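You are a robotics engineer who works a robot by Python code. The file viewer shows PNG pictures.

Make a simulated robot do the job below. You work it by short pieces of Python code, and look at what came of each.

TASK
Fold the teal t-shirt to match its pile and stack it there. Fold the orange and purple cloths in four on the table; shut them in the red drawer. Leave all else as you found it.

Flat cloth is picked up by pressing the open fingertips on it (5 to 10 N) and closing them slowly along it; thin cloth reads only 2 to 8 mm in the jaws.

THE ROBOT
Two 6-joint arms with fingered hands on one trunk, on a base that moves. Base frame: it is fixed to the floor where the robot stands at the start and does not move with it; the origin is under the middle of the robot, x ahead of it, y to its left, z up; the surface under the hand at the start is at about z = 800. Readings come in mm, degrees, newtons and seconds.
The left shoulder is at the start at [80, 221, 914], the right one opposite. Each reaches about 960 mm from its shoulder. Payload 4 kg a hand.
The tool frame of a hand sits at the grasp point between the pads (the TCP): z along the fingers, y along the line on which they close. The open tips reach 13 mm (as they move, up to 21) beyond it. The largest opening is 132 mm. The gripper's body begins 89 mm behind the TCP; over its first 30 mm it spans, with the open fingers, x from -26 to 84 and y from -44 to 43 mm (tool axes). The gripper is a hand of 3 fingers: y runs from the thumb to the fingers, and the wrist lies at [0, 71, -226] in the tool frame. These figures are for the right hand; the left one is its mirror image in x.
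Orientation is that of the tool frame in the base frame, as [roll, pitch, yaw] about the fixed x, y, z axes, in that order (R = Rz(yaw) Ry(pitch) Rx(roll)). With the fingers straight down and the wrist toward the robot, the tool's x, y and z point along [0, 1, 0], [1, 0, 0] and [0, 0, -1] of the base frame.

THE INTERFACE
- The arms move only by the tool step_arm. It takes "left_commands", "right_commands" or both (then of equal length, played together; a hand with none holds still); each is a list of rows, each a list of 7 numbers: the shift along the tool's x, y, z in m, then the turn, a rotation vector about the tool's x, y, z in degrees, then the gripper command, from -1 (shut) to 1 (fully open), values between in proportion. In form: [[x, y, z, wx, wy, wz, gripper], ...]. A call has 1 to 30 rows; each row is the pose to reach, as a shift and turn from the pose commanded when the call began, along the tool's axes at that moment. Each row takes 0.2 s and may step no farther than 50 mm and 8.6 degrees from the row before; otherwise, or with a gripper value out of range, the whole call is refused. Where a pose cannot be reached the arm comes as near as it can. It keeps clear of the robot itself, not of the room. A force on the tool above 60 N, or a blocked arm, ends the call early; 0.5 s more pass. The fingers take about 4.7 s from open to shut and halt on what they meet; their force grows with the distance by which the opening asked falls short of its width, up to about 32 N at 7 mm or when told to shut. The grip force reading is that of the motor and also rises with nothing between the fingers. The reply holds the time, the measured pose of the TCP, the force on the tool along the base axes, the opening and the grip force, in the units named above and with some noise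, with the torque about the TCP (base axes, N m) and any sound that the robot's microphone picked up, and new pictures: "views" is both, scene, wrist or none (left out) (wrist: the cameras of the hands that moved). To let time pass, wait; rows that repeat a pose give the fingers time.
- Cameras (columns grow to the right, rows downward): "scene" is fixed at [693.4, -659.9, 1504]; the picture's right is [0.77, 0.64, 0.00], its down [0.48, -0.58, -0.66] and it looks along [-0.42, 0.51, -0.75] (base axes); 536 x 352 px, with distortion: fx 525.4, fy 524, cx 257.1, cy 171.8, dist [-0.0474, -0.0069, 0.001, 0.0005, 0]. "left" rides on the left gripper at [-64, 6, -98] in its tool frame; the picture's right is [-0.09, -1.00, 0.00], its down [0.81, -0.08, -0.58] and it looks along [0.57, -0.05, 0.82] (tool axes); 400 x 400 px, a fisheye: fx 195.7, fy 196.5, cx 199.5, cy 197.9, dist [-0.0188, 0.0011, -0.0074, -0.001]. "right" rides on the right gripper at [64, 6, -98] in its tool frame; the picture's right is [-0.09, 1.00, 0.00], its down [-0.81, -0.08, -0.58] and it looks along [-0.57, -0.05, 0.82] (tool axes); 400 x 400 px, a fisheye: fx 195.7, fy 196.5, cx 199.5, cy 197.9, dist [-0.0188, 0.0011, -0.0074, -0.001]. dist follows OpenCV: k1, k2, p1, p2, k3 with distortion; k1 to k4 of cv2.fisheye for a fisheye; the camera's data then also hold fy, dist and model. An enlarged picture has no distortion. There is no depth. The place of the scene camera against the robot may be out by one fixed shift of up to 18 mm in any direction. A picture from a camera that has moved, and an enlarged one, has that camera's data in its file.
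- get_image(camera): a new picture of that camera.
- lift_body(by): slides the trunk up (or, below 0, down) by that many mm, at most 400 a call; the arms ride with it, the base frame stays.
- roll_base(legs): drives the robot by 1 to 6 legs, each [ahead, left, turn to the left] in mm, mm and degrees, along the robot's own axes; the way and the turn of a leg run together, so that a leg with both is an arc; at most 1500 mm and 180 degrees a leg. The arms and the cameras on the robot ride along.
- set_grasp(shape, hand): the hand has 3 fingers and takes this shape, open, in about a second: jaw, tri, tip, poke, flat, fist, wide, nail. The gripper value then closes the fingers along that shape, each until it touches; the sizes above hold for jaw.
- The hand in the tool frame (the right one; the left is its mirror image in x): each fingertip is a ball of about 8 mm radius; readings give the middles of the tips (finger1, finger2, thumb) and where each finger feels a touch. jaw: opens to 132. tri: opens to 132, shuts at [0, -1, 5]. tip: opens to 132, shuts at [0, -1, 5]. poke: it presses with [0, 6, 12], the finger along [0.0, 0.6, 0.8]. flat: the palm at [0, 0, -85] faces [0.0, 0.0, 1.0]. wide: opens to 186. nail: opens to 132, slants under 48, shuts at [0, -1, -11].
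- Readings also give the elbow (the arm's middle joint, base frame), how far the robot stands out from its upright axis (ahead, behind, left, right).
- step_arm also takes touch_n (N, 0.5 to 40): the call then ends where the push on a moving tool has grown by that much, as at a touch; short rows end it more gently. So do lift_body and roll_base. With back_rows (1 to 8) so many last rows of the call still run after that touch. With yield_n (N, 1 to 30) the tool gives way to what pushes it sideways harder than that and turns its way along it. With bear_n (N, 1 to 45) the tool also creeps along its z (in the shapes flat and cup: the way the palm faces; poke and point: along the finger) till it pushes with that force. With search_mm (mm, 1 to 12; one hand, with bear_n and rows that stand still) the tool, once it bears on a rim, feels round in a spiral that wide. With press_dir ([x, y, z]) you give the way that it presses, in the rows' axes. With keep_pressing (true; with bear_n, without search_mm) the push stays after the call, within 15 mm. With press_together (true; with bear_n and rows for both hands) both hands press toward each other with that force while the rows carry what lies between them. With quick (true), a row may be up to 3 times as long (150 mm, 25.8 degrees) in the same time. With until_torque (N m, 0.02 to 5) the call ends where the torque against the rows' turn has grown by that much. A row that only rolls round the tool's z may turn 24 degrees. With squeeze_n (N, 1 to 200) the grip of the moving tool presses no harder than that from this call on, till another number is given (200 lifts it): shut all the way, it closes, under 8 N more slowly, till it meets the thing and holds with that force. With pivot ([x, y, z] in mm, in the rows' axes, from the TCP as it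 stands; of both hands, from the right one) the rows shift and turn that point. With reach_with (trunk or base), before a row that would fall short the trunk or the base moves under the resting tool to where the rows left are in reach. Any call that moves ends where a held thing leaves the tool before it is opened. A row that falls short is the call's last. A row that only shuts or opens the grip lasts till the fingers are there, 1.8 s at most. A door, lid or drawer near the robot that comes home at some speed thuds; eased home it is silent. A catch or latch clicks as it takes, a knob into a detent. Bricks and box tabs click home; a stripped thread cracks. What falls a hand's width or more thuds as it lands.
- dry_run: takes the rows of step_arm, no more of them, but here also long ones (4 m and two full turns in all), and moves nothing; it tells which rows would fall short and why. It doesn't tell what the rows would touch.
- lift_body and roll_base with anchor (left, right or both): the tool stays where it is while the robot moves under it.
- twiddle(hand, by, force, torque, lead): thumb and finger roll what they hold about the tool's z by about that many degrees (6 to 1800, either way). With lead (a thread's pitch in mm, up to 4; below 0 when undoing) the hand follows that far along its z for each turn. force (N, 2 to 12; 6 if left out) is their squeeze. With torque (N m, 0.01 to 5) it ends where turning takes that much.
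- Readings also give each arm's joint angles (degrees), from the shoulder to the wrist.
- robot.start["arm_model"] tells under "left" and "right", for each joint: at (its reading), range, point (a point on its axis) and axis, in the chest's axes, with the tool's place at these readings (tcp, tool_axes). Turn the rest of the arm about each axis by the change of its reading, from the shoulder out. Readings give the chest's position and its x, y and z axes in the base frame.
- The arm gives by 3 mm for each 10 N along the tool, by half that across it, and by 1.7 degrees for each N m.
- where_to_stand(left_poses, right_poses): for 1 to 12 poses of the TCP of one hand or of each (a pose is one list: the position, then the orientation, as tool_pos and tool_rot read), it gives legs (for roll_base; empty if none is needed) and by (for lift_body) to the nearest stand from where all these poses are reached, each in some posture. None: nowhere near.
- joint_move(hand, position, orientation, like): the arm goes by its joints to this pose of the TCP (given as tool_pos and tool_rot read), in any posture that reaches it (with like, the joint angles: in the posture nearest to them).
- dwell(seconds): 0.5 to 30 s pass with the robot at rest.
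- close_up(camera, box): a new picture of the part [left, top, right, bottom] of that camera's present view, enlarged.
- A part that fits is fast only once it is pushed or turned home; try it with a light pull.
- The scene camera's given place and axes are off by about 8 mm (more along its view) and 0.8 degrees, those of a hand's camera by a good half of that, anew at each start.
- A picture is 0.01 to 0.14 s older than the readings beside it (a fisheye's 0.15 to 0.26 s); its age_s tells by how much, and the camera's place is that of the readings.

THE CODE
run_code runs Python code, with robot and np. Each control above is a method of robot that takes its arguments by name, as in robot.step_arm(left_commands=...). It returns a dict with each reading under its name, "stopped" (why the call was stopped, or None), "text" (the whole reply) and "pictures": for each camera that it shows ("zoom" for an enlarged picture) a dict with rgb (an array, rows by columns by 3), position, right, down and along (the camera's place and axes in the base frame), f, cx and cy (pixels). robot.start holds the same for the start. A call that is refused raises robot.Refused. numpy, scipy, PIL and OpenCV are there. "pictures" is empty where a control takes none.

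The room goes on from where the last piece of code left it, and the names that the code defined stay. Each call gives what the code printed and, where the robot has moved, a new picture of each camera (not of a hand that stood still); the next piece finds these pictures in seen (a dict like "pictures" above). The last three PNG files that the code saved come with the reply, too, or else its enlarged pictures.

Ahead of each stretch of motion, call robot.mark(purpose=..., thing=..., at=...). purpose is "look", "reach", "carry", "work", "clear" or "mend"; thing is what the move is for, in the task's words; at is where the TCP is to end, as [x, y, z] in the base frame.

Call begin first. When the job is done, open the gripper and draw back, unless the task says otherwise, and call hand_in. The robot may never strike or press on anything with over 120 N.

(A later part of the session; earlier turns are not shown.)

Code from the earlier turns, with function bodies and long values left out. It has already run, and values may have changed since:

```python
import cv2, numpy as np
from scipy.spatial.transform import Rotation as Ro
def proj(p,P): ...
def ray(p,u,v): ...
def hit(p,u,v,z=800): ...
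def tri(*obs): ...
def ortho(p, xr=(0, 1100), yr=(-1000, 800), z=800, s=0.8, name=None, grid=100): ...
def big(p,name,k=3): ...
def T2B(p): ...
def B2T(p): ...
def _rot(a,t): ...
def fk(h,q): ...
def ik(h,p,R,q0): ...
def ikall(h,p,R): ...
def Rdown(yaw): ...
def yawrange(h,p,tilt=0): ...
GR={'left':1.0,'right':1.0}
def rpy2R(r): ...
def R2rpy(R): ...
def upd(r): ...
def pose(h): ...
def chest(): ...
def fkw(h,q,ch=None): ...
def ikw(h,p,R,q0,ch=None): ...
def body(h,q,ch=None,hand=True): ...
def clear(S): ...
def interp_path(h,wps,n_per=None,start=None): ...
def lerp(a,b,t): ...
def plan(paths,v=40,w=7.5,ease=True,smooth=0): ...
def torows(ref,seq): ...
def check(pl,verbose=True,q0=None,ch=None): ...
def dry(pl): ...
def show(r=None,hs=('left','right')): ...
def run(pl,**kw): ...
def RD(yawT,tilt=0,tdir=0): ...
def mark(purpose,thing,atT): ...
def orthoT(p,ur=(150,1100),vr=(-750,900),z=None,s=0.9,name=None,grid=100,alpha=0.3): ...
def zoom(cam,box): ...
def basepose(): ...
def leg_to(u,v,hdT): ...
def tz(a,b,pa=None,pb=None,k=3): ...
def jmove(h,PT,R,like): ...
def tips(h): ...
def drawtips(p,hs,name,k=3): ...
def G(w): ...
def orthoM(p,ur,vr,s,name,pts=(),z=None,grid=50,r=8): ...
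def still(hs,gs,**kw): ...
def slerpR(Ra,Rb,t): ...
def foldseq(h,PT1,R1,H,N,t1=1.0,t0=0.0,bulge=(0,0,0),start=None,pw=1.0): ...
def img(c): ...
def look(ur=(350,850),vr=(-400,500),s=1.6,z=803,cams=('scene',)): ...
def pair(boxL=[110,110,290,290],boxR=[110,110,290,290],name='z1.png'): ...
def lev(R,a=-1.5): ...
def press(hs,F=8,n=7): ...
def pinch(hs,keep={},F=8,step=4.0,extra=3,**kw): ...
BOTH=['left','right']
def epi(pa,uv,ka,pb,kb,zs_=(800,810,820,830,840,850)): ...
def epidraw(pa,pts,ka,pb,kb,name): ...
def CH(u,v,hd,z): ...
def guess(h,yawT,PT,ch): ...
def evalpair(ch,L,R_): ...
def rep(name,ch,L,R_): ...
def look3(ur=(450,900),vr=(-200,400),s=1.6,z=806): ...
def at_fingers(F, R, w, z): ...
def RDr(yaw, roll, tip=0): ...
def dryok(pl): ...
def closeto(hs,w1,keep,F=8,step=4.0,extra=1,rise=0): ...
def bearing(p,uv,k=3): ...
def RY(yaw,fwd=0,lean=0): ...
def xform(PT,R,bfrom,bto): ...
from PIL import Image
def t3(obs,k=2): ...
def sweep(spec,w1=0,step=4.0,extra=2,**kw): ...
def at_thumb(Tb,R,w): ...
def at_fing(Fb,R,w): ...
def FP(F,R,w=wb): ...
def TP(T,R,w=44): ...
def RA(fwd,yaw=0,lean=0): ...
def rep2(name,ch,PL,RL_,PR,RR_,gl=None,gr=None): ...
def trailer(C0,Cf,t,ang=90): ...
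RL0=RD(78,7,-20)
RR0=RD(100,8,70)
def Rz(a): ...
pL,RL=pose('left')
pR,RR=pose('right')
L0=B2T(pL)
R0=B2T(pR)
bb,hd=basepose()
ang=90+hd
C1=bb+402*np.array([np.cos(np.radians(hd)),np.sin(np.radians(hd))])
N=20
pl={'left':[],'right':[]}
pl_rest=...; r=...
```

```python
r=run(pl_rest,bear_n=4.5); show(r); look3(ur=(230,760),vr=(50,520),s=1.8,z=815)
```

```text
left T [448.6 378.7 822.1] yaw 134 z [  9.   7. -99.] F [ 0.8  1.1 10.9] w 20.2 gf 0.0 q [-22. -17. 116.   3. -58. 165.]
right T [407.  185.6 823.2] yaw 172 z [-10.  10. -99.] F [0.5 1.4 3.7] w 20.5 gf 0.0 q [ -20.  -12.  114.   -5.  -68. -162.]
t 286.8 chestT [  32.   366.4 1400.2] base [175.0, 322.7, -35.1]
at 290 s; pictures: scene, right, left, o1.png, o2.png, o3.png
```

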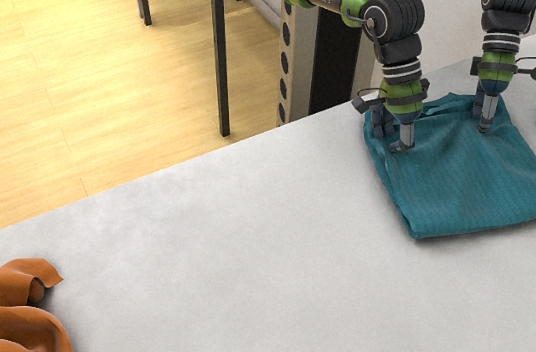

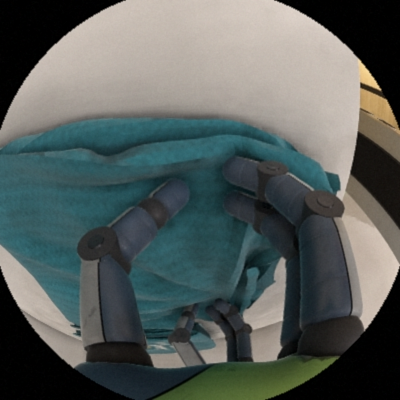

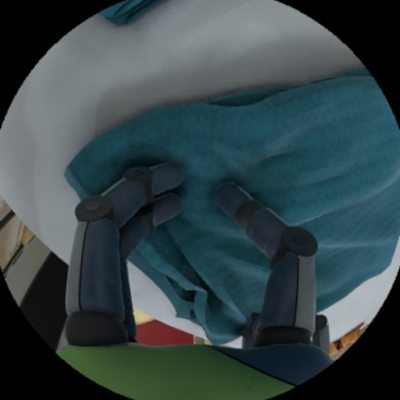

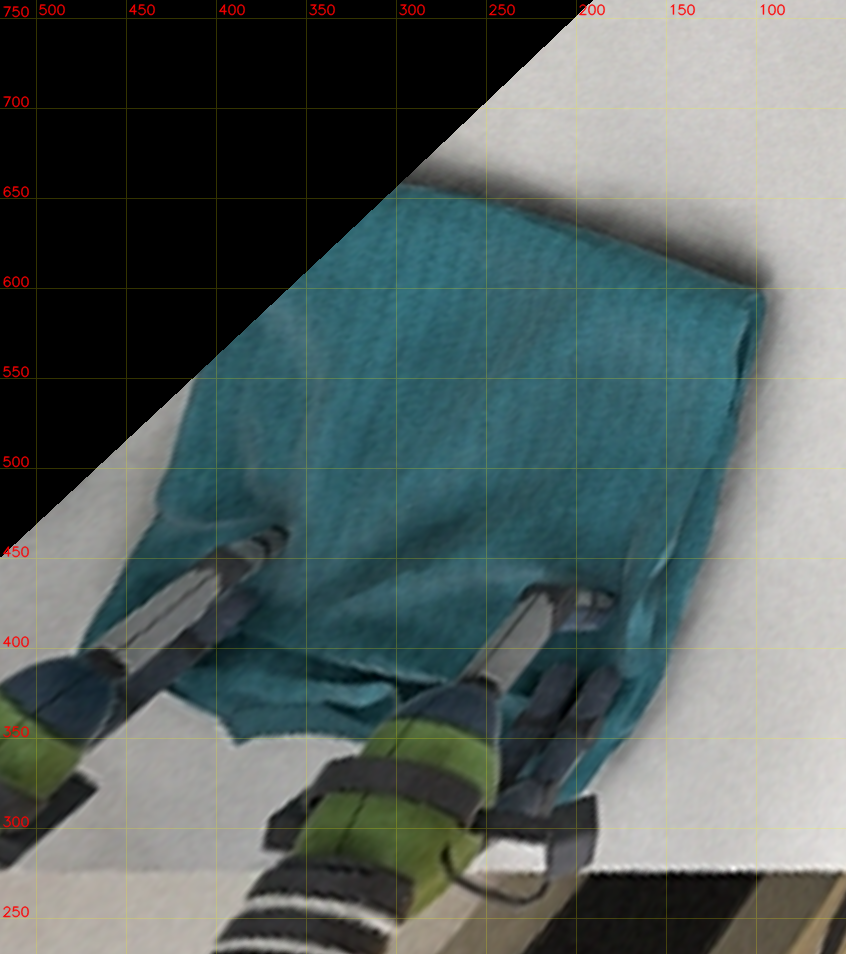

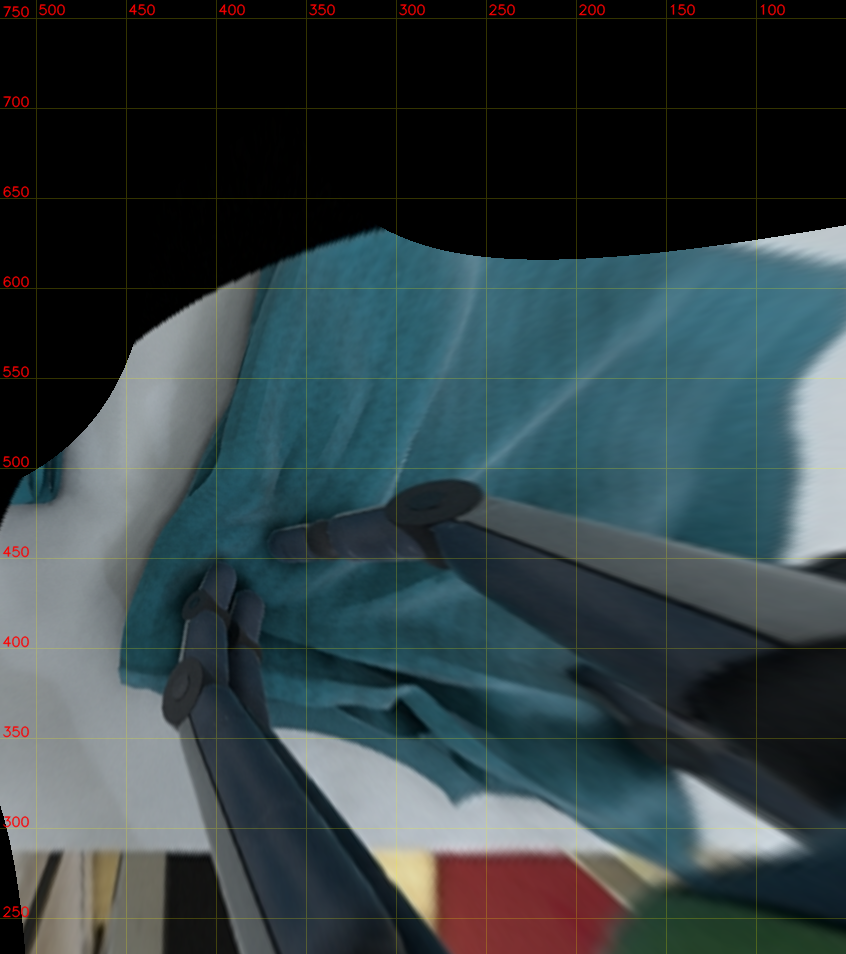

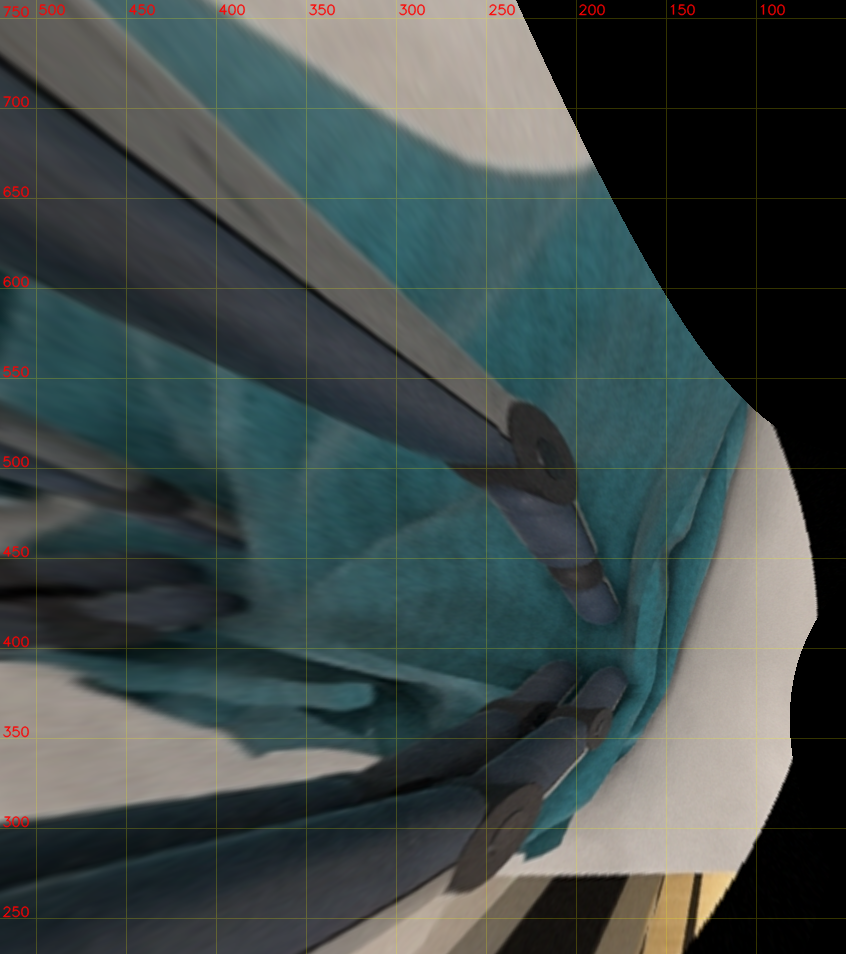

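```python
mark('carry','teal t-shirt',[292,388,822])
r=upd(robot.roll_base(legs=[leg_to(-108,275,2)])); show(r)
look(ur=(150,700),vr=(50,520),s=1.8,z=815); pair([40,40,360,360],[40,40,360,360]); big(zoom('scene',[300,50,536,230]),'z2.png',2)
```

```text
left T [288.4 390.2 822.1] yaw 148 z [  7.  10. -99.] F [-1.5  1.2 11.2] w 19.1 gf 0.1 q [-22. -17. 116.   3. -58. 166.]
right T [296.5 192.6 823.6] yaw -173 z [-13.   7. -99.] F [-0.6  0.5  4.1] w 19.8 gf 0.1 q [ -20.  -12.  113.   -5.  -68. -162.]
t 292.9 chestT [-111.8  275.4 1400.2] base [3.7, 294.6, -20.7]
at 295 s; pictures: scene, right, left, o1.png, z1.png, z2.png
```

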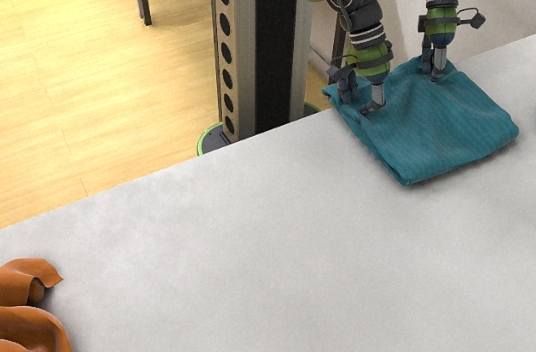

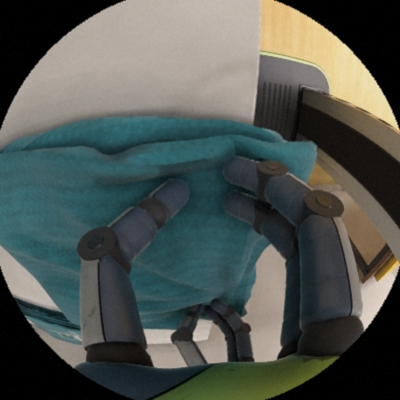

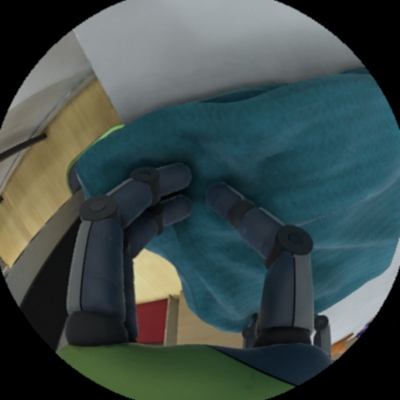

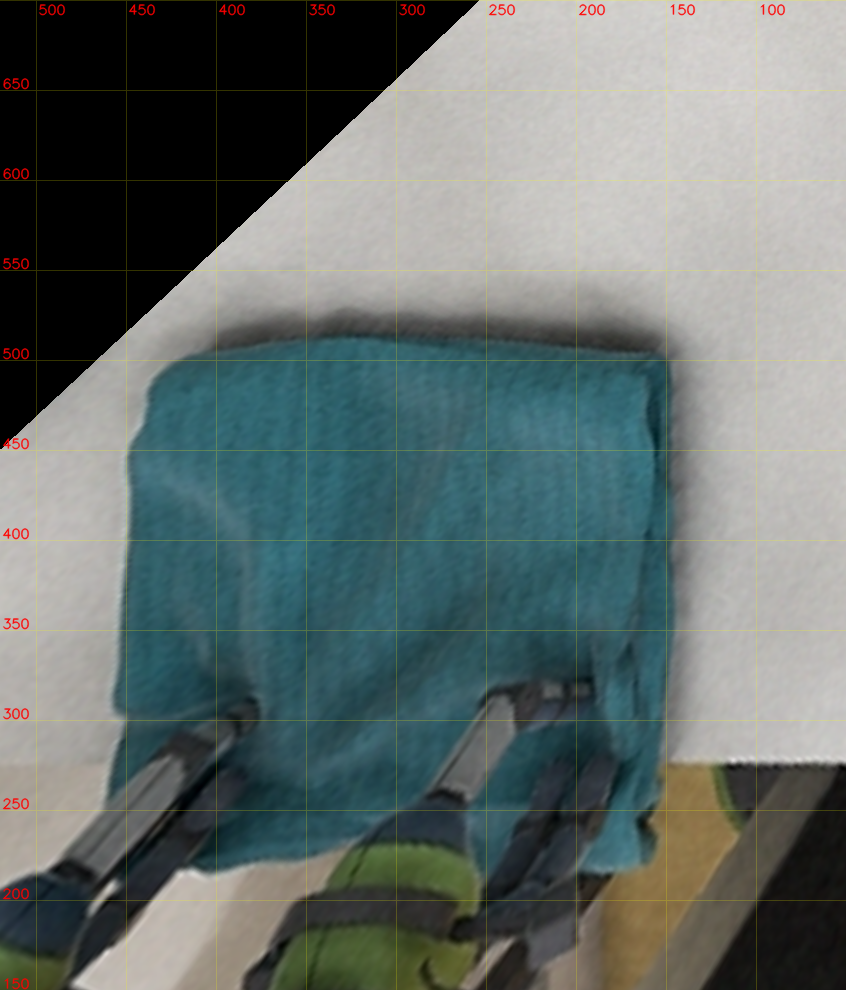

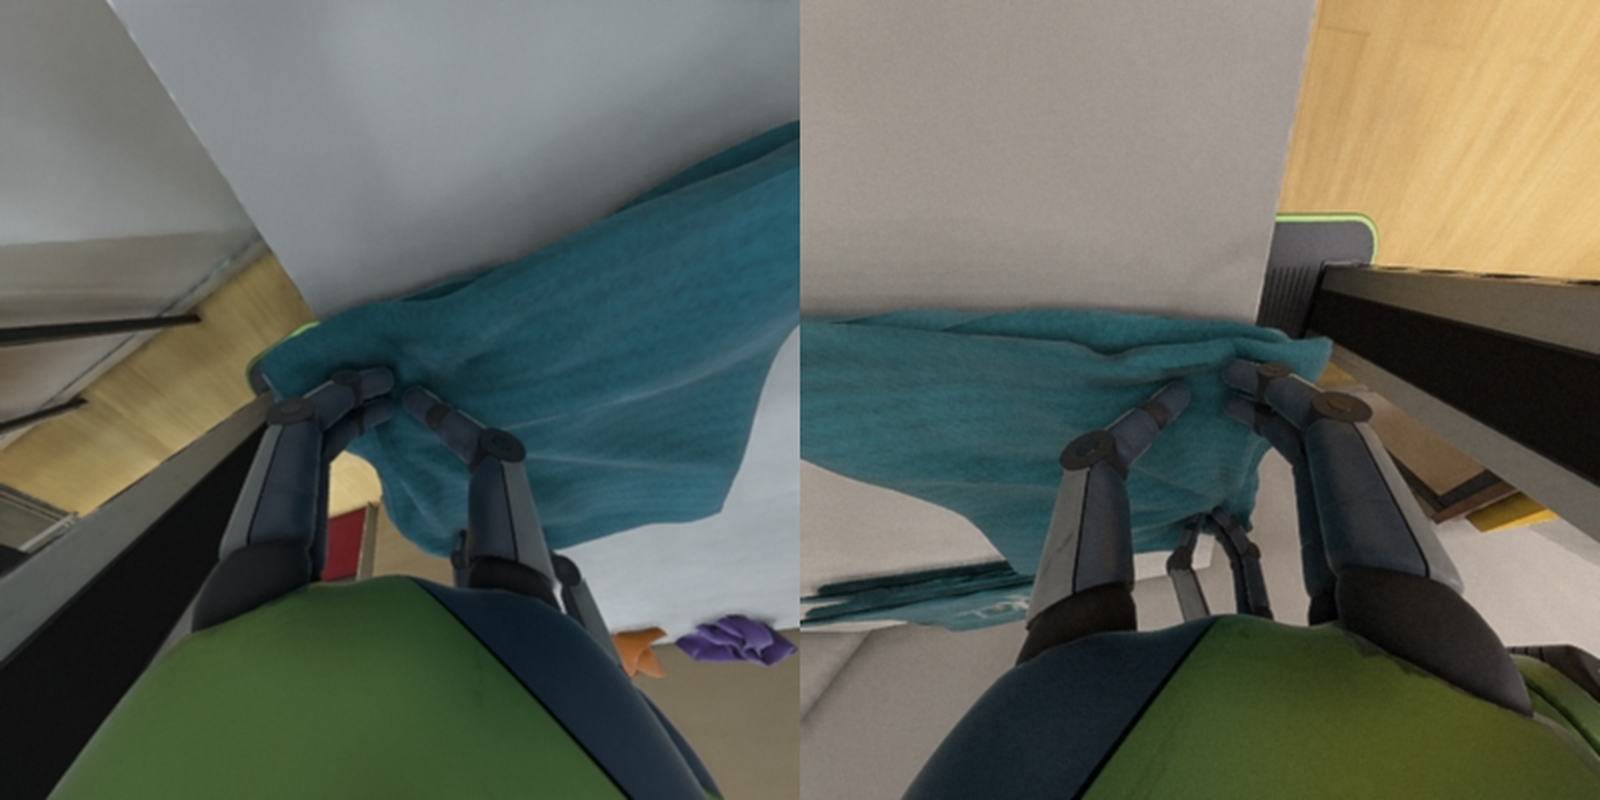

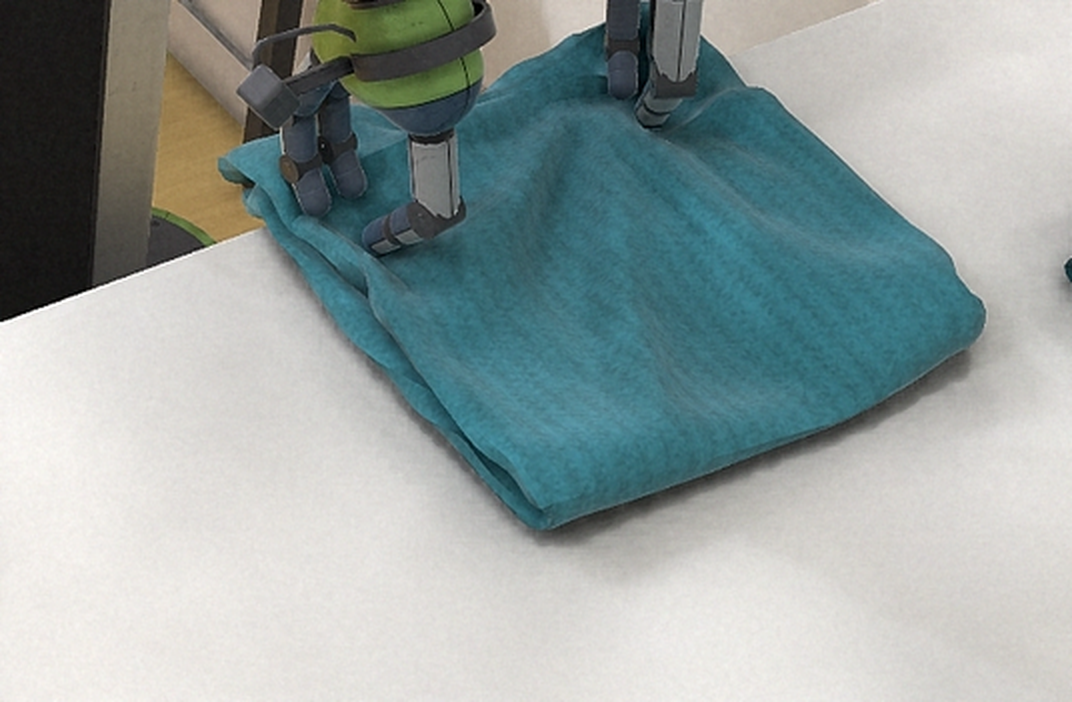

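```python
show(); print(GR)
ch=chest()
for t in (45,55,65):
    rep2(f' pre{t}',ch,(200,398,835),RA(t),(200,188,835),RA(t))
    rep2(f' grip{t}',ch,(250,398,812),RA(t),(250,188,812),RA(t))
ch=CH(-170,290,0,1400)
for t in (55,65):
    rep2(f' b-170 pre{t}',ch,(200,398,835),RA(t),(200,188,835),RA(t))
    rep2(f' b-170 grip{t}',ch,(250,398,812),RA(t),(250,188,812),RA(t))
```

```text
left T [288.4 390.2 822.1] yaw 148 z [  7.  10. -99.] F [-1.5  1.2 11.2] w 19.1 gf 0.1 q [-22. -17. 116.   3. -58. 166.]
right T [296.5 192.6 823.6] yaw -173 z [-13.   7. -99.] F [-0.6  0.5  4.1] w 19.8 gf 0.1 q [ -20.  -12.  113.   -5.  -68. -162.]
t 292.9 chestT [-111.8  275.4 1400.2] base [3.7, 294.6, -20.7]
{'left': -0.696969696969697, 'right': -0.696969696969697}
 pre45 err 0 0 aa 26 tab 145 wL 146 wR 528 wB 898 qL [-40. -34. 126.  -3. -89.  37.] qR [-46. -32. 126.  -4. -90.  48.]
 grip45 err 0 0 aa 25 tab 92 wL 189 wR 573 wB 848 qL [-31. -27. 118.  -2. -88.  29.] qR [-36. -26. 118.  -3. -88.  38.]
 pre55 err 0 0 aa 26 tab 146 wL 111 wR 496 wB 912 qL [-48. -38. 124. -11. -76.  48.] qR [-56. -35. 123. -13. -80.  59.]
 grip55 err 0 0 aa 26 tab 92 wL 163 wR 546 wB 862 qL [-37. -31. 117.  -9. -74.  36.] qR [-43. -30. 117. -11. -76.  46.]
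 pre65 err 0 0 aa 26 tab 146 wL 79 wR 474 wB 923 qL [-59. -40. 120. -22. -68.  63.] qR [-67. -37. 119. -24. -74.  74.]
 grip65 err 0 0 aa 25 tab 91 wL 139 wR 522 wB 873 qL [-43. -34. 114. -18. -62.  47.] qR [-50. -32. 113. -21. -67.  58.]
 b-170 pre55 err 0 0 aa 26 tab 146 wL 147 wR 570 wB 912 qL [-38. -30. 121.  -9. -79.  38.] qR [-39. -30. 120.  -9. -79.  40.]
 b-170 grip55 err 0 0 aa 25 tab 92 wL 186 wR 609 wB 862 qL [-30. -23. 113.  -8. -76.  31.] qR [-31. -23. 112.  -8. -77.  32.]
 b-170 pre65 err 0 0 aa 25 tab 146 wL 121 wR 545 wB 923 qL [-44. -33. 118. -19. -67.  49.] qR [-45. -33. 117. -19. -68.  50.]
 b-170 grip65 err 0 0 aa 26 tab 91 wL 167 wR 590 wB 873 qL [-34. -27. 110. -15. -63.  39.] qR [-35. -26. 110. -16. -64.  40.]
at 295 s; pictures: none, as the robot has not moved
```

```python
pL,RL=pose('left'); pR,RR=pose('right'); L0=B2T(pL); R0=B2T(pR)
TS=58; g=G(100)
pl=plan({'left':[(T2B(L0+[0,0,45]),None,G(26)),(T2B([265,405,900]),RD(110,6,0),G(50)),(T2B([235,412,915]),RD(65,22,0),G(78)),(T2B([205,406,912]),RD(25,44,0),g),(T2B([178,400,880]),RA(TS),g)],
         'right':[(T2B(R0+[0,0,45]),None,G(26)),(T2B([268,178,900]),RD(232,6,0),G(50)),(T2B([235,170,915]),RD(285,22,0),G(78)),(T2B([205,178,912]),RD(332,44,0),g),(T2B([178,188,880]),RA(TS),g)]},v=35,w=8,smooth=1)
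check(pl); mark('reach','teal t-shirt',[178,400,880])
if dryok(pl):
    r=run(pl); show(r); pair([0,0,400,400],[0,0,400,400]); big(zoom('scene',[290,30,536,210]),'z2.png',2)
```

```text
left rows 26 ikerr 0.0 jump 9 clear {'table': 115, 'wallL': 68, 'wallR': 973, 'wallB': 719} 
   qmin [ -59.  -42.  119.  -15. -103.   46.] qmax [ -8. -17. 139.  37. -61. 166.] end [-59. -42. 132. -15. -80.  58.]
right rows 26 ikerr 197.2 jump 16 clear {'table': 114, 'wallL': 552, 'wallR': 345, 'wallB': 697} 
   qmin [-107.  -66.  112.  -92.  -75. -172.] qmax [ -19.  -11.  138.   -1.  -29. -163.] end [-107.  -66.  112.  -92.  -29. -172.]
   arm-arm 44
right hand would fall short: row 4, 5, 6, 7, 8, 9, 10, 11, 12, 13, 14, 15, 16, 17, 18, 19, 20, 21, 22, 23, 24, 25, 26 (row 4: joint 6 at its end (1 is at the shoulder); short by 7.0 mm and 8.0 degrees; another posture of the arm reaches the last pose; with reach_with the robot looks for a place from which the rows are in reach)
left fingertips at the last pose, as now bent (base frame): [[326.0, 283.0, 888.0], [334.0, 306.0, 887.0], [317.0, 300.0, 866.0]]
right fingertips at the last pose, as now bent (base frame): [[255.0, 108.0, 892.0], [246.0, 86.0, 892.0], [232.0, 105.0, 861.0]]
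at 295 s; pictures: scene
```

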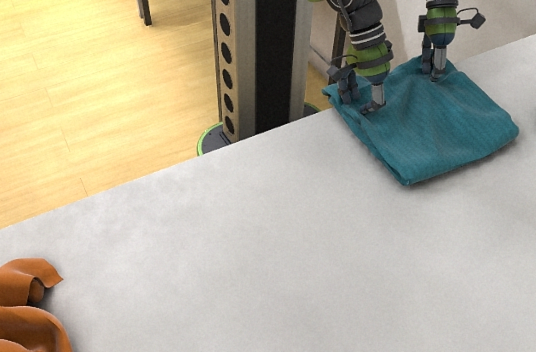

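```python
pl=plan({'left':[(T2B(L0+[0,0,45]),None,G(26)),(T2B([272,408,900]),RD(110,6,0),G(50)),(T2B([245,415,915]),RD(65,22,0),G(78)),(T2B([210,408,912]),RD(25,44,0),g),(T2B([182,402,880]),RA(TS),g)],
         'right':[(T2B(R0+[0,0,45]),None,G(26)),(T2B([272,172,900]),RD(140,8,0),G(50)),(T2B([245,165,915]),RD(85,24,0),G(78)),(T2B([210,175,912]),RD(35,44,0),g),(T2B([182,186,880]),RA(TS),g)]},v=35,w=8,smooth=1)
check(pl); mark('reach','teal t-shirt',[182,402,880])
if dryok(pl):
    r=run(pl); show(r); pair([0,0,400,400],[0,0,400,400]); big(zoom('scene',[290,30,536,210]),'z2.png',2)
```

```text
left rows 28 ikerr 0.0 jump 8 clear {'table': 115, 'wallL': 73, 'wallR': 975, 'wallB': 713} 
   qmin [ -56.  -42.  119.  -15. -103.   44.] qmax [ -7. -16. 139.  37. -61. 166.] end [-56. -42. 132. -15. -80.  56.]
right rows 28 ikerr 17.8 jump 11 clear {'table': 114, 'wallL': 525, 'wallR': 466, 'wallB': 697} 
   qmin [ -65.  -39.  116.  -49. -115. -163.] qmax [-20. -11. 135.  -5. -72.  68.] end [-65. -39. 131. -16. -85.  68.]
   arm-arm 32
right hand would fall short: row 15, 16, 17, 18, 19, 20, 21, 22, 23, 27, 28 (row 15: joint 5 at its end (1 is at the shoulder); short by 4.0 mm and 6.0 degrees; another posture of the arm reaches the last pose; with reach_with the robot looks for a place from which the rows are in reach)
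left fingertips at the last pose, as now bent (base frame): [[330.0, 283.0, 888.0], [339.0, 306.0, 887.0], [321.0, 300.0, 866.0]]
right fingertips at the last pose, as now bent (base frame): [[258.0, 105.0, 892.0], [249.0, 83.0, 892.0], [234.0, 102.0, 861.0]]
at 295 s; pictures: scene
```

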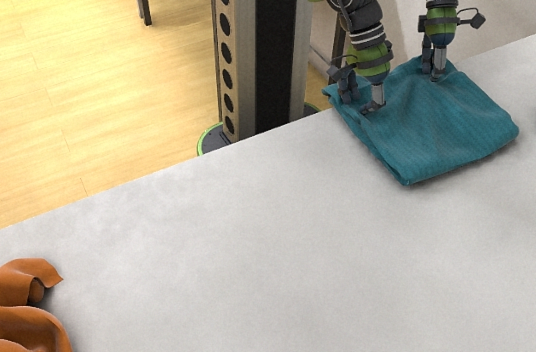

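```python
def mk(uE,vL,vR,T):
    return plan({'left':[(T2B(L0+[0,0,45]),None,G(26)),(T2B([272,408,900]),RD(110,6,0),G(50)),(T2B([248,415,915]),RD(65,24,0),G(78)),(T2B([215,vL+6,912]),RD(25,44,0),g),(T2B([uE,vL,880]),RA(T),g)],
         'right':[(T2B(R0+[0,0,45]),None,G(26)),(T2B([272,172,900]),RD(135,18,25),G(50)),(T2B([248,165,915]),RD(80,38,25),G(78)),(T2B([215,vR-8,912]),RD(35,50,15),g),(T2B([uE,vR,880]),RA(T),g)]},v=35,w=8,smooth=1)
for a in [(182,402,186,58),(182,408,180,58),(195,402,186,52)]:
    pl=mk(*a); print(a); check(pl); print(dryok(pl))
```

```text
(182, 402, 186, 58)
left rows 27 ikerr 0.0 jump 8 clear {'table': 115, 'wallL': 73, 'wallR': 975, 'wallB': 713} 
   qmin [ -56.  -42.  119.  -15. -101.   44.] qmax [ -7. -16. 139.  37. -61. 166.] end [-56. -42. 132. -15. -80.  56.]
right rows 27 ikerr 0.0 jump 13 clear {'table': 114, 'wallL': 543, 'wallR': 466, 'wallB': 697} 
   qmin [ -65.  -39.  116.  -43. -102. -163.] qmax [-20. -11. 137.  -5. -72.  68.] end [-65. -39. 131. -16. -85.  68.]
   arm-arm 32
right hand would fall short: row 26, 27 (row 26: joint 6 at its end (1 is at the shoulder); short by 3.0 mm and 153.0 degrees; another posture of the arm reaches the last pose; with reach_with the robot looks for a place from which the rows are in reach)
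left fingertips at the last pose, as now bent (base frame): [[330.0, 283.0, 888.0], [339.0, 306.0, 887.0], [321.0, 300.0, 866.0]]
right fingertips at the last pose, as now bent (base frame): [[258.0, 105.0, 892.0], [249.0, 83.0, 892.0], [234.0, 102.0, 861.0]]
False
(182, 408, 180, 58)
left rows 27 ikerr 0.0 jump 8 clear {'table': 115, 'wallL': 74, 'wallR': 981, 'wallB': 713} 
   qmin [ -55.  -43.  119.  -14. -101.   42.] qmax [ -7. -16. 139.  37. -61. 166.] end [-55. -43. 132. -14. -79.  54.]
right rows 27 ikerr 0.0 jump 13 clear {'table': 114, 'wallL': 549, 'wallR': 463, 'wallB': 697} 
   qmin [ -64.  -40.  116.  -43. -101. -163.] qmax [-20. -11. 138.  -5. -72.  67.] end [-64. -40. 131. -16. -85.  67.]
   arm-arm 44
right hand would fall short: row 26, 27 (row 26: joint 6 at its end (1 is at the shoulder); short by 3.0 mm and 154.0 degrees; another posture of the arm reaches the last pose; with reach_with the robot looks for a place from which the rows are in reach)
left fingertips at the last pose, as now bent (base frame): [[333.0, 289.0, 888.0], [341.0, 312.0, 887.0], [323.0, 306.0, 866.0]]
right fingertips at the last pose, as now bent (base frame): [[256.0, 100.0, 892.0], [246.0, 77.0, 892.0], [232.0, 96.0, 861.0]]
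False
(195, 402, 186, 52)
left rows 27 ikerr 0.0 jump 7 clear {'table': 115, 'wallL': 114, 'wallR': 975, 'wallB': 713} 
   qmin [ -46.  -38.  119.   -8. -101.   42.] qmax [ -7. -16. 139.  37. -61. 166.] end [-46. -38. 133.  -8. -86.  43.]
right rows 27 ikerr 0.0 jump 11 clear {'table': 114, 'wallL': 543, 'wallR': 497, 'wallB': 697} 
   qmin [ -54.  -36.  116.  -43. -102. -163.] qmax [-20. -11. 137.  -5. -72.  55.] end [-54. -36. 132. -10. -90.  55.]
   arm-arm 31
right hand would fall short: row 26, 27 (row 26: joint 6 at its end (1 is at the shoulder); short by 3.0 mm and 157.0 degrees; another posture of the arm reaches the last pose; with reach_with the robot looks for a place from which the rows are in reach)
left fingertips at the last pose, as now bent (base frame): [[343.0, 278.0, 887.0], [351.0, 301.0, 886.0], [332.0, 296.0, 867.0]]
right fingertips at the last pose, as now bent (base frame): [[271.0, 100.0, 890.0], [262.0, 77.0, 890.0], [245.0, 98.0, 862.0]]
False
at 295 s; pictures: scene
```

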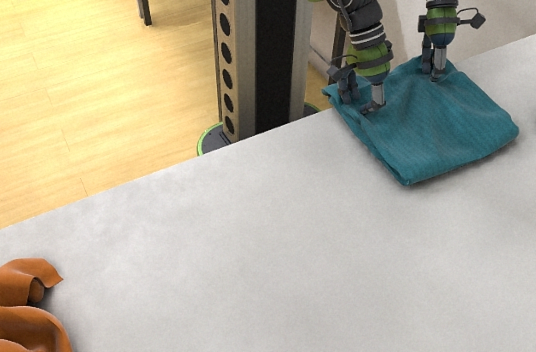

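```python
_torows0=torows
def torows(ref,seq):
    rows=[list(map(float,r)) for r in _torows0(ref,seq)]; prev=np.zeros(3)
    for r in rows:
        v=np.array(r[3:6]); n=np.linalg.norm(v)
        if n>120:
            alt=v/n*(n-360)
            if np.linalg.norm(alt-prev)<np.linalg.norm(v-prev): v=alt
        r[3:6]=[float(x) for x in v]; prev=v
    return rows
pl=mk(185,404,184,58)
if dryok(pl):
    r=run(pl); show(r); pair([0,0,400,400],[0,0,400,400]); big(zoom('scene',[290,30,536,210]),'z2.png',2)
```

```text
left T [185.8 404.1 879. ] yaw 0 z [ 85.  -0. -53.] F [-1.1 -0.   0.9] w 101.4 gf 0.2 q [-55. -42. 132. -15. -79.  54.]
right T [185.8 183.4 879.8] yaw 0 z [ 85.   0. -53.] F [2.6 0.1 3.5] w 101.9 gf 0.0 q [-64. -39. 131. -16. -85.  66.]
t 301.8 chestT [-111.7  275.4 1400.1] base [3.7, 294.6, -20.7]
at 302 s; pictures: scene, right, left, z1.png, z2.png
```

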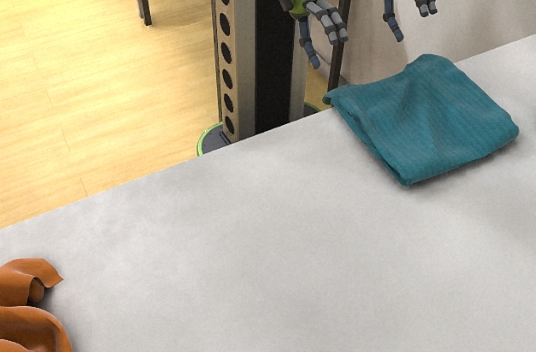

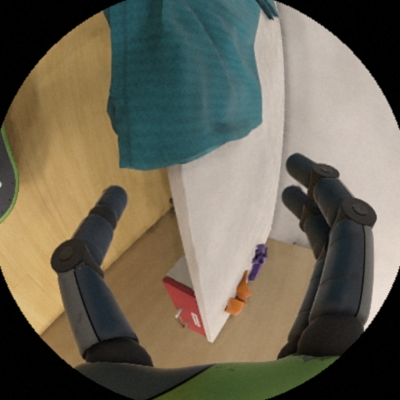

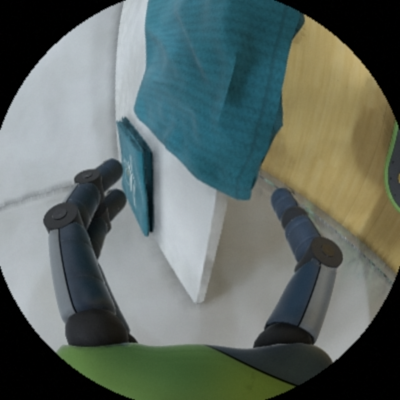

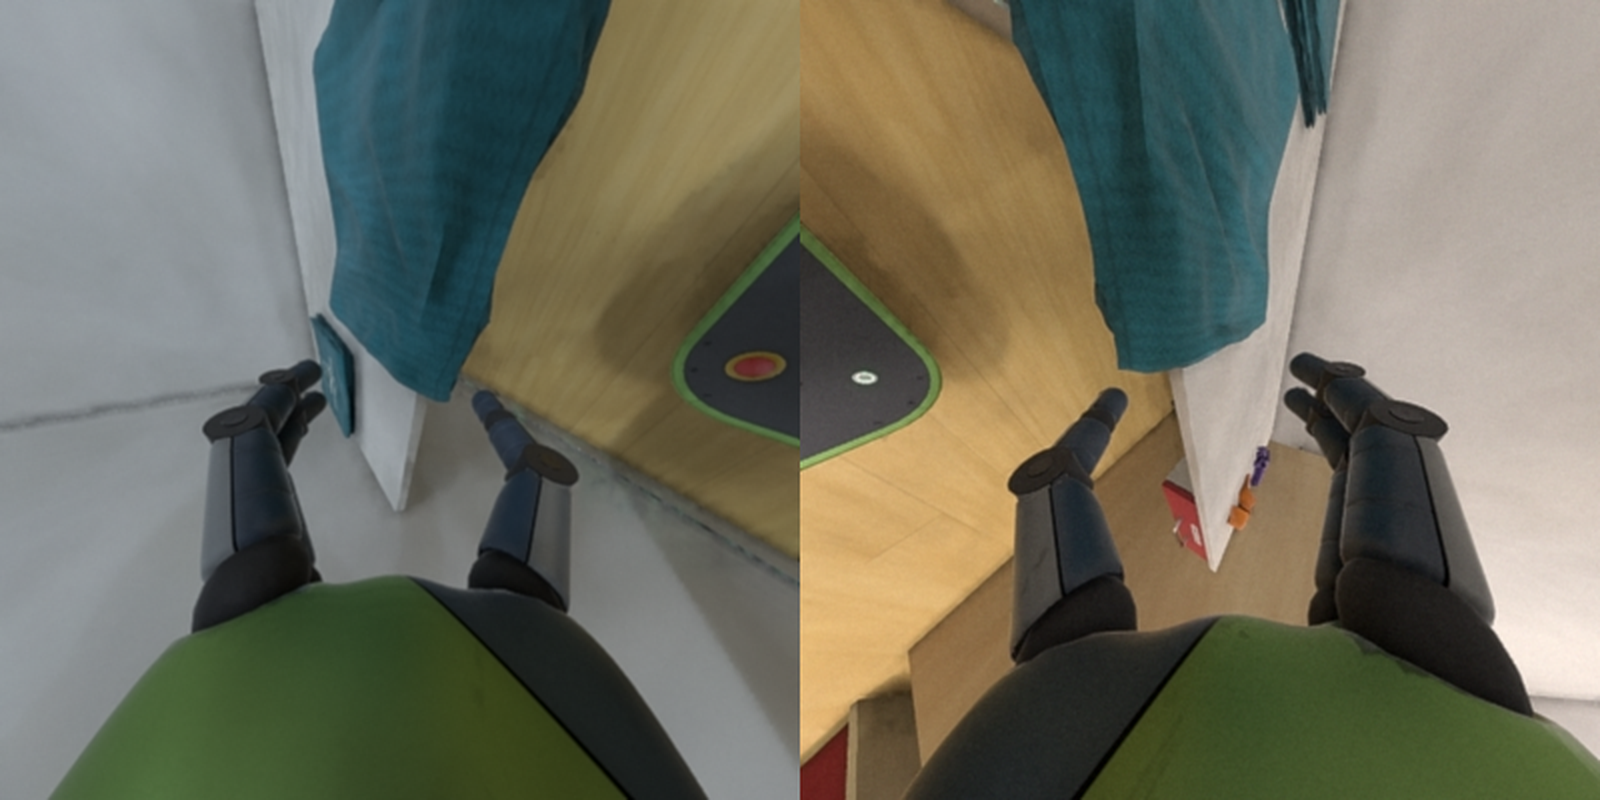

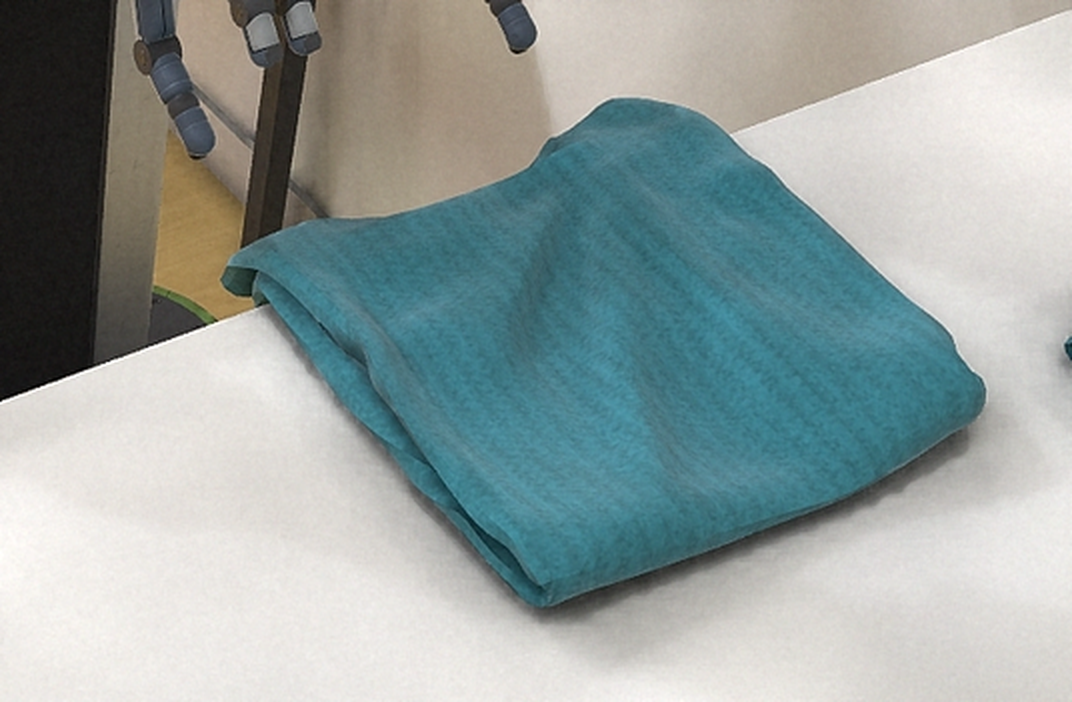

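```python
DR0=img('right'); DRz0=zoom('right',[150,230,270,350]); big(DRz0,'z3.png',2)
F_l=img('left'); F_r=DR0; F_s=img('scene')
mark('reach','teal t-shirt',[168,404,800])
pl=plan({'left':[(T2B([168,404,800]),RA(64),None)],'right':[(T2B([168,184,800]),RA(64),None)]},v=26)
check(pl)
if dryok(pl):
    r=run(pl); show(r); G_l=img('left'); G_r=img('right'); Zl=zoom('left',[120,0,380,260]); Zr=zoom('right',[20,0,280,260])
    big(Zl,'z1.png',2); big(Zr,'z2.png',2)
```

```text
left rows 5 ikerr 0.0 jump 7 clear {'table': 164, 'wallL': 53, 'wallR': 977, 'wallB': 933} 
   qmin [-71. -42. 115. -24. -77.  56.] qmax [-56. -41. 130. -15. -67.  77.] end [-71. -41. 115. -24. -67.  77.]
right rows 5 ikerr 0.0 jump 6 clear {'table': 164, 'wallL': 546, 'wallR': 459, 'wallB': 933} 
   qmin [-78. -39. 114. -24. -83.  68.] qmax [-65. -37. 129. -17. -74.  87.] end [-78. -37. 114. -24. -74.  87.]
   arm-arm 36
left T [167.7 403.9 800.8] yaw 0 z [ 90.   0. -44.] F [-1.5  0.   0.9] w 101.4 gf 0.1 q [-72. -41. 115. -24. -68.  78.]
right T [167.8 184.2 799.3] yaw 0 z [ 90.  -0. -44.] F [3.6 0.7 3.4] w 101.9 gf 0.1 q [-79. -37. 114. -25. -74.  88.]
t 303.4 chestT [-111.5  275.5 1400.1] base [3.7, 294.6, -20.7]
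at 303 s; pictures: scene, right, left, z3.png, z1.png, z2.png
```

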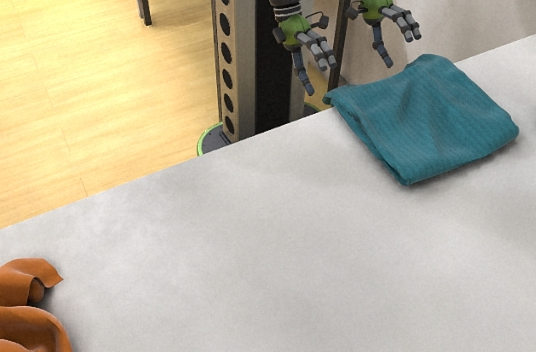

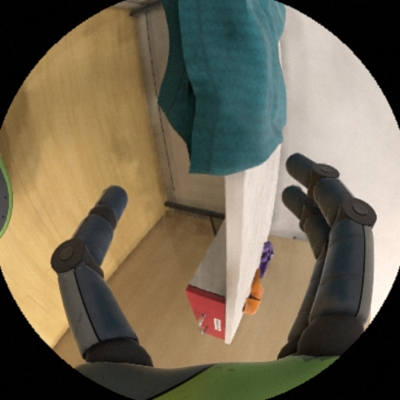

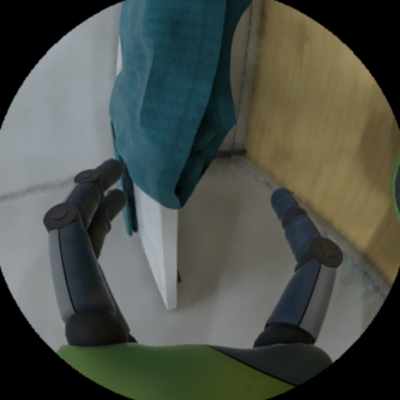

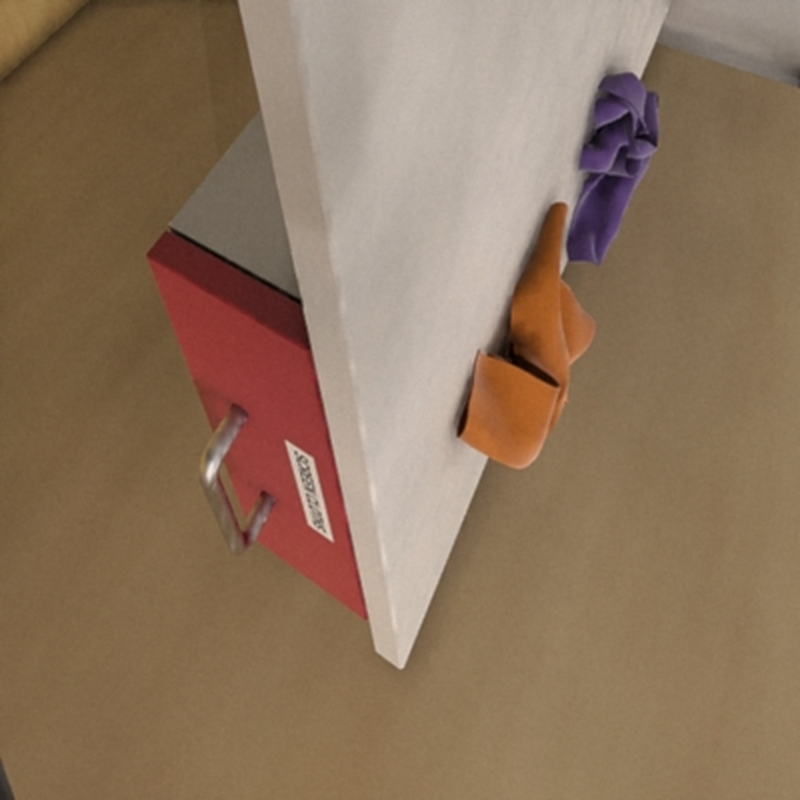

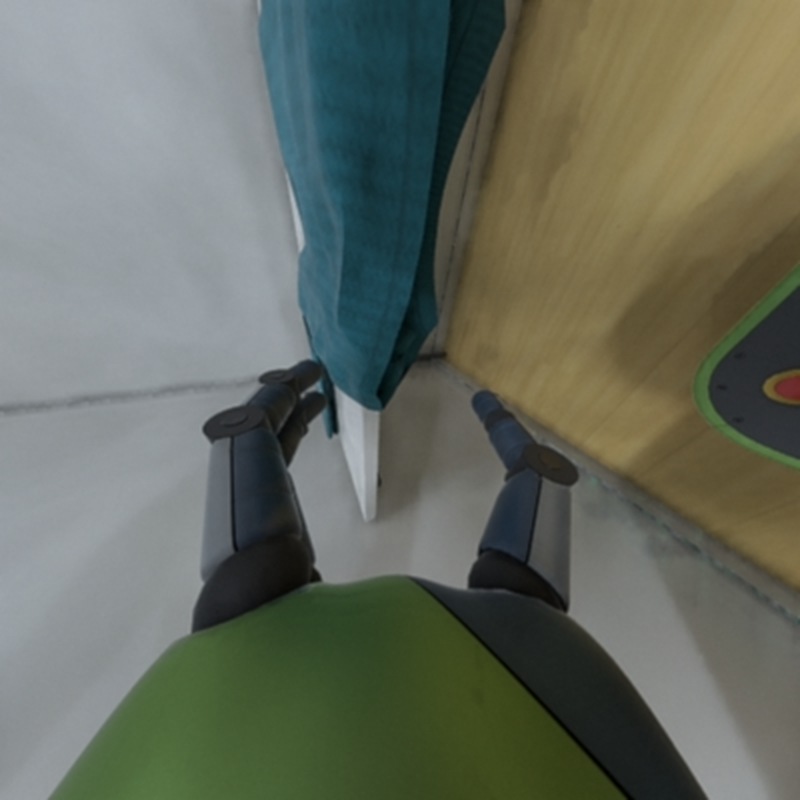

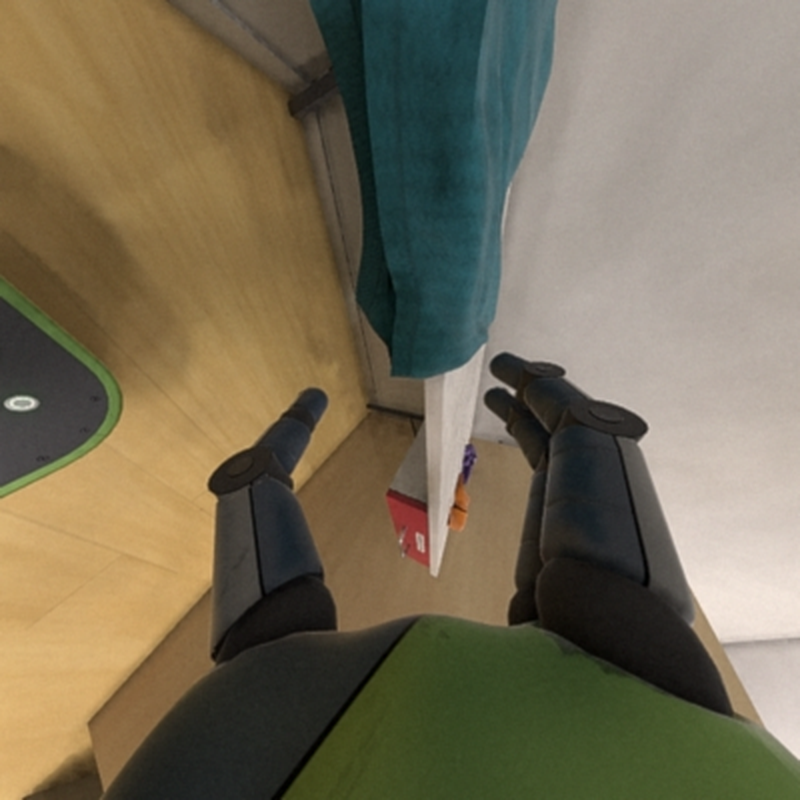

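```python
DR1=G_r; DRz1=zoom('right',[165,260,265,360])
def atv(p,px,v):
    o=B2T(np.array(p['position'])); d=B2T(ray(p,*px)*1000)/1000; return (o+d*(v-o[1])/d[1]).round()
print('L hem corner',t3([(G_l,(179,208)),(F_l,(249,199))],k=1))
print('R hem corner',t3([(G_r,(191,171)),(F_r,(120,167))],k=1))
print('L tip',[atv(G_l,(236,122),v) for v in (365,375,385)], t3([(G_l,(236,122)),(F_l,(282,125))],k=1))
print('R tip',[atv(G_r,(158,103),v) for v in (205,215,225)], t3([(G_r,(158,103)),(F_r,(107,105))],k=1))
print('L shoulder seam',[atv(G_l,px,v) for px,v in (((218,150),388),((200,180),410),((186,203),435))])
print('R shoulder seam',[atv(G_r,px,v) for px,v in (((170,125),200),((187,148),180))])
a=zoom('left',[130,70,290,230]); b=zoom('right',[120,50,280,210])
Image.fromarray(np.hstack([a['rgb'],b['rgb']])).resize((1600,800),Image.LANCZOS).save('z1.png')
print([B2T(t) for t in tips('left')],[B2T(t) for t in tips('right')])
# table edge check
print('edge',[atv(G_r,(225,200),v) for v in (50,100,130)],t3([(G_r,(228,344)),(F_r,(210,342))],k=1))
```

```text
L hem corner (array([213., 453., 795.]), array([0.1, 0.1]))
R hem corner (array([203., 175., 773.]), array([0.8, 0.8]))
L tip [array([176., 365., 776.]), array([215., 375., 746.]), array([253., 385., 716.])] (array([243., 382., 724.]), array([0.5, 0.5]))
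R tip [array([414., 205., 583.]), array([336., 215., 645.]), array([258., 225., 708.])] (array([231., 232., 730.]), array([3.5, 3.5]))
L shoulder seam [array([187., 388., 779.]), array([187., 410., 791.]), array([195., 435., 796.])]
R shoulder seam [array([252., 200., 724.]), array([238., 180., 750.])]
[array([198.6, 392.2, 850.6]), array([198.3, 416. , 850.6]), array([145.7, 404. , 747.1])] [array([198.9, 196.4, 847. ]), array([198.6, 172. , 848. ]), array([145.9, 184.9, 744.3])]
edge [array([334.,  50., 751.]), array([270., 100., 776.]), array([232., 130., 790.])] (array([ 254., -635.,  803.]), array([1.6, 1.6]))
at 303 s; pictures: z1.png
```

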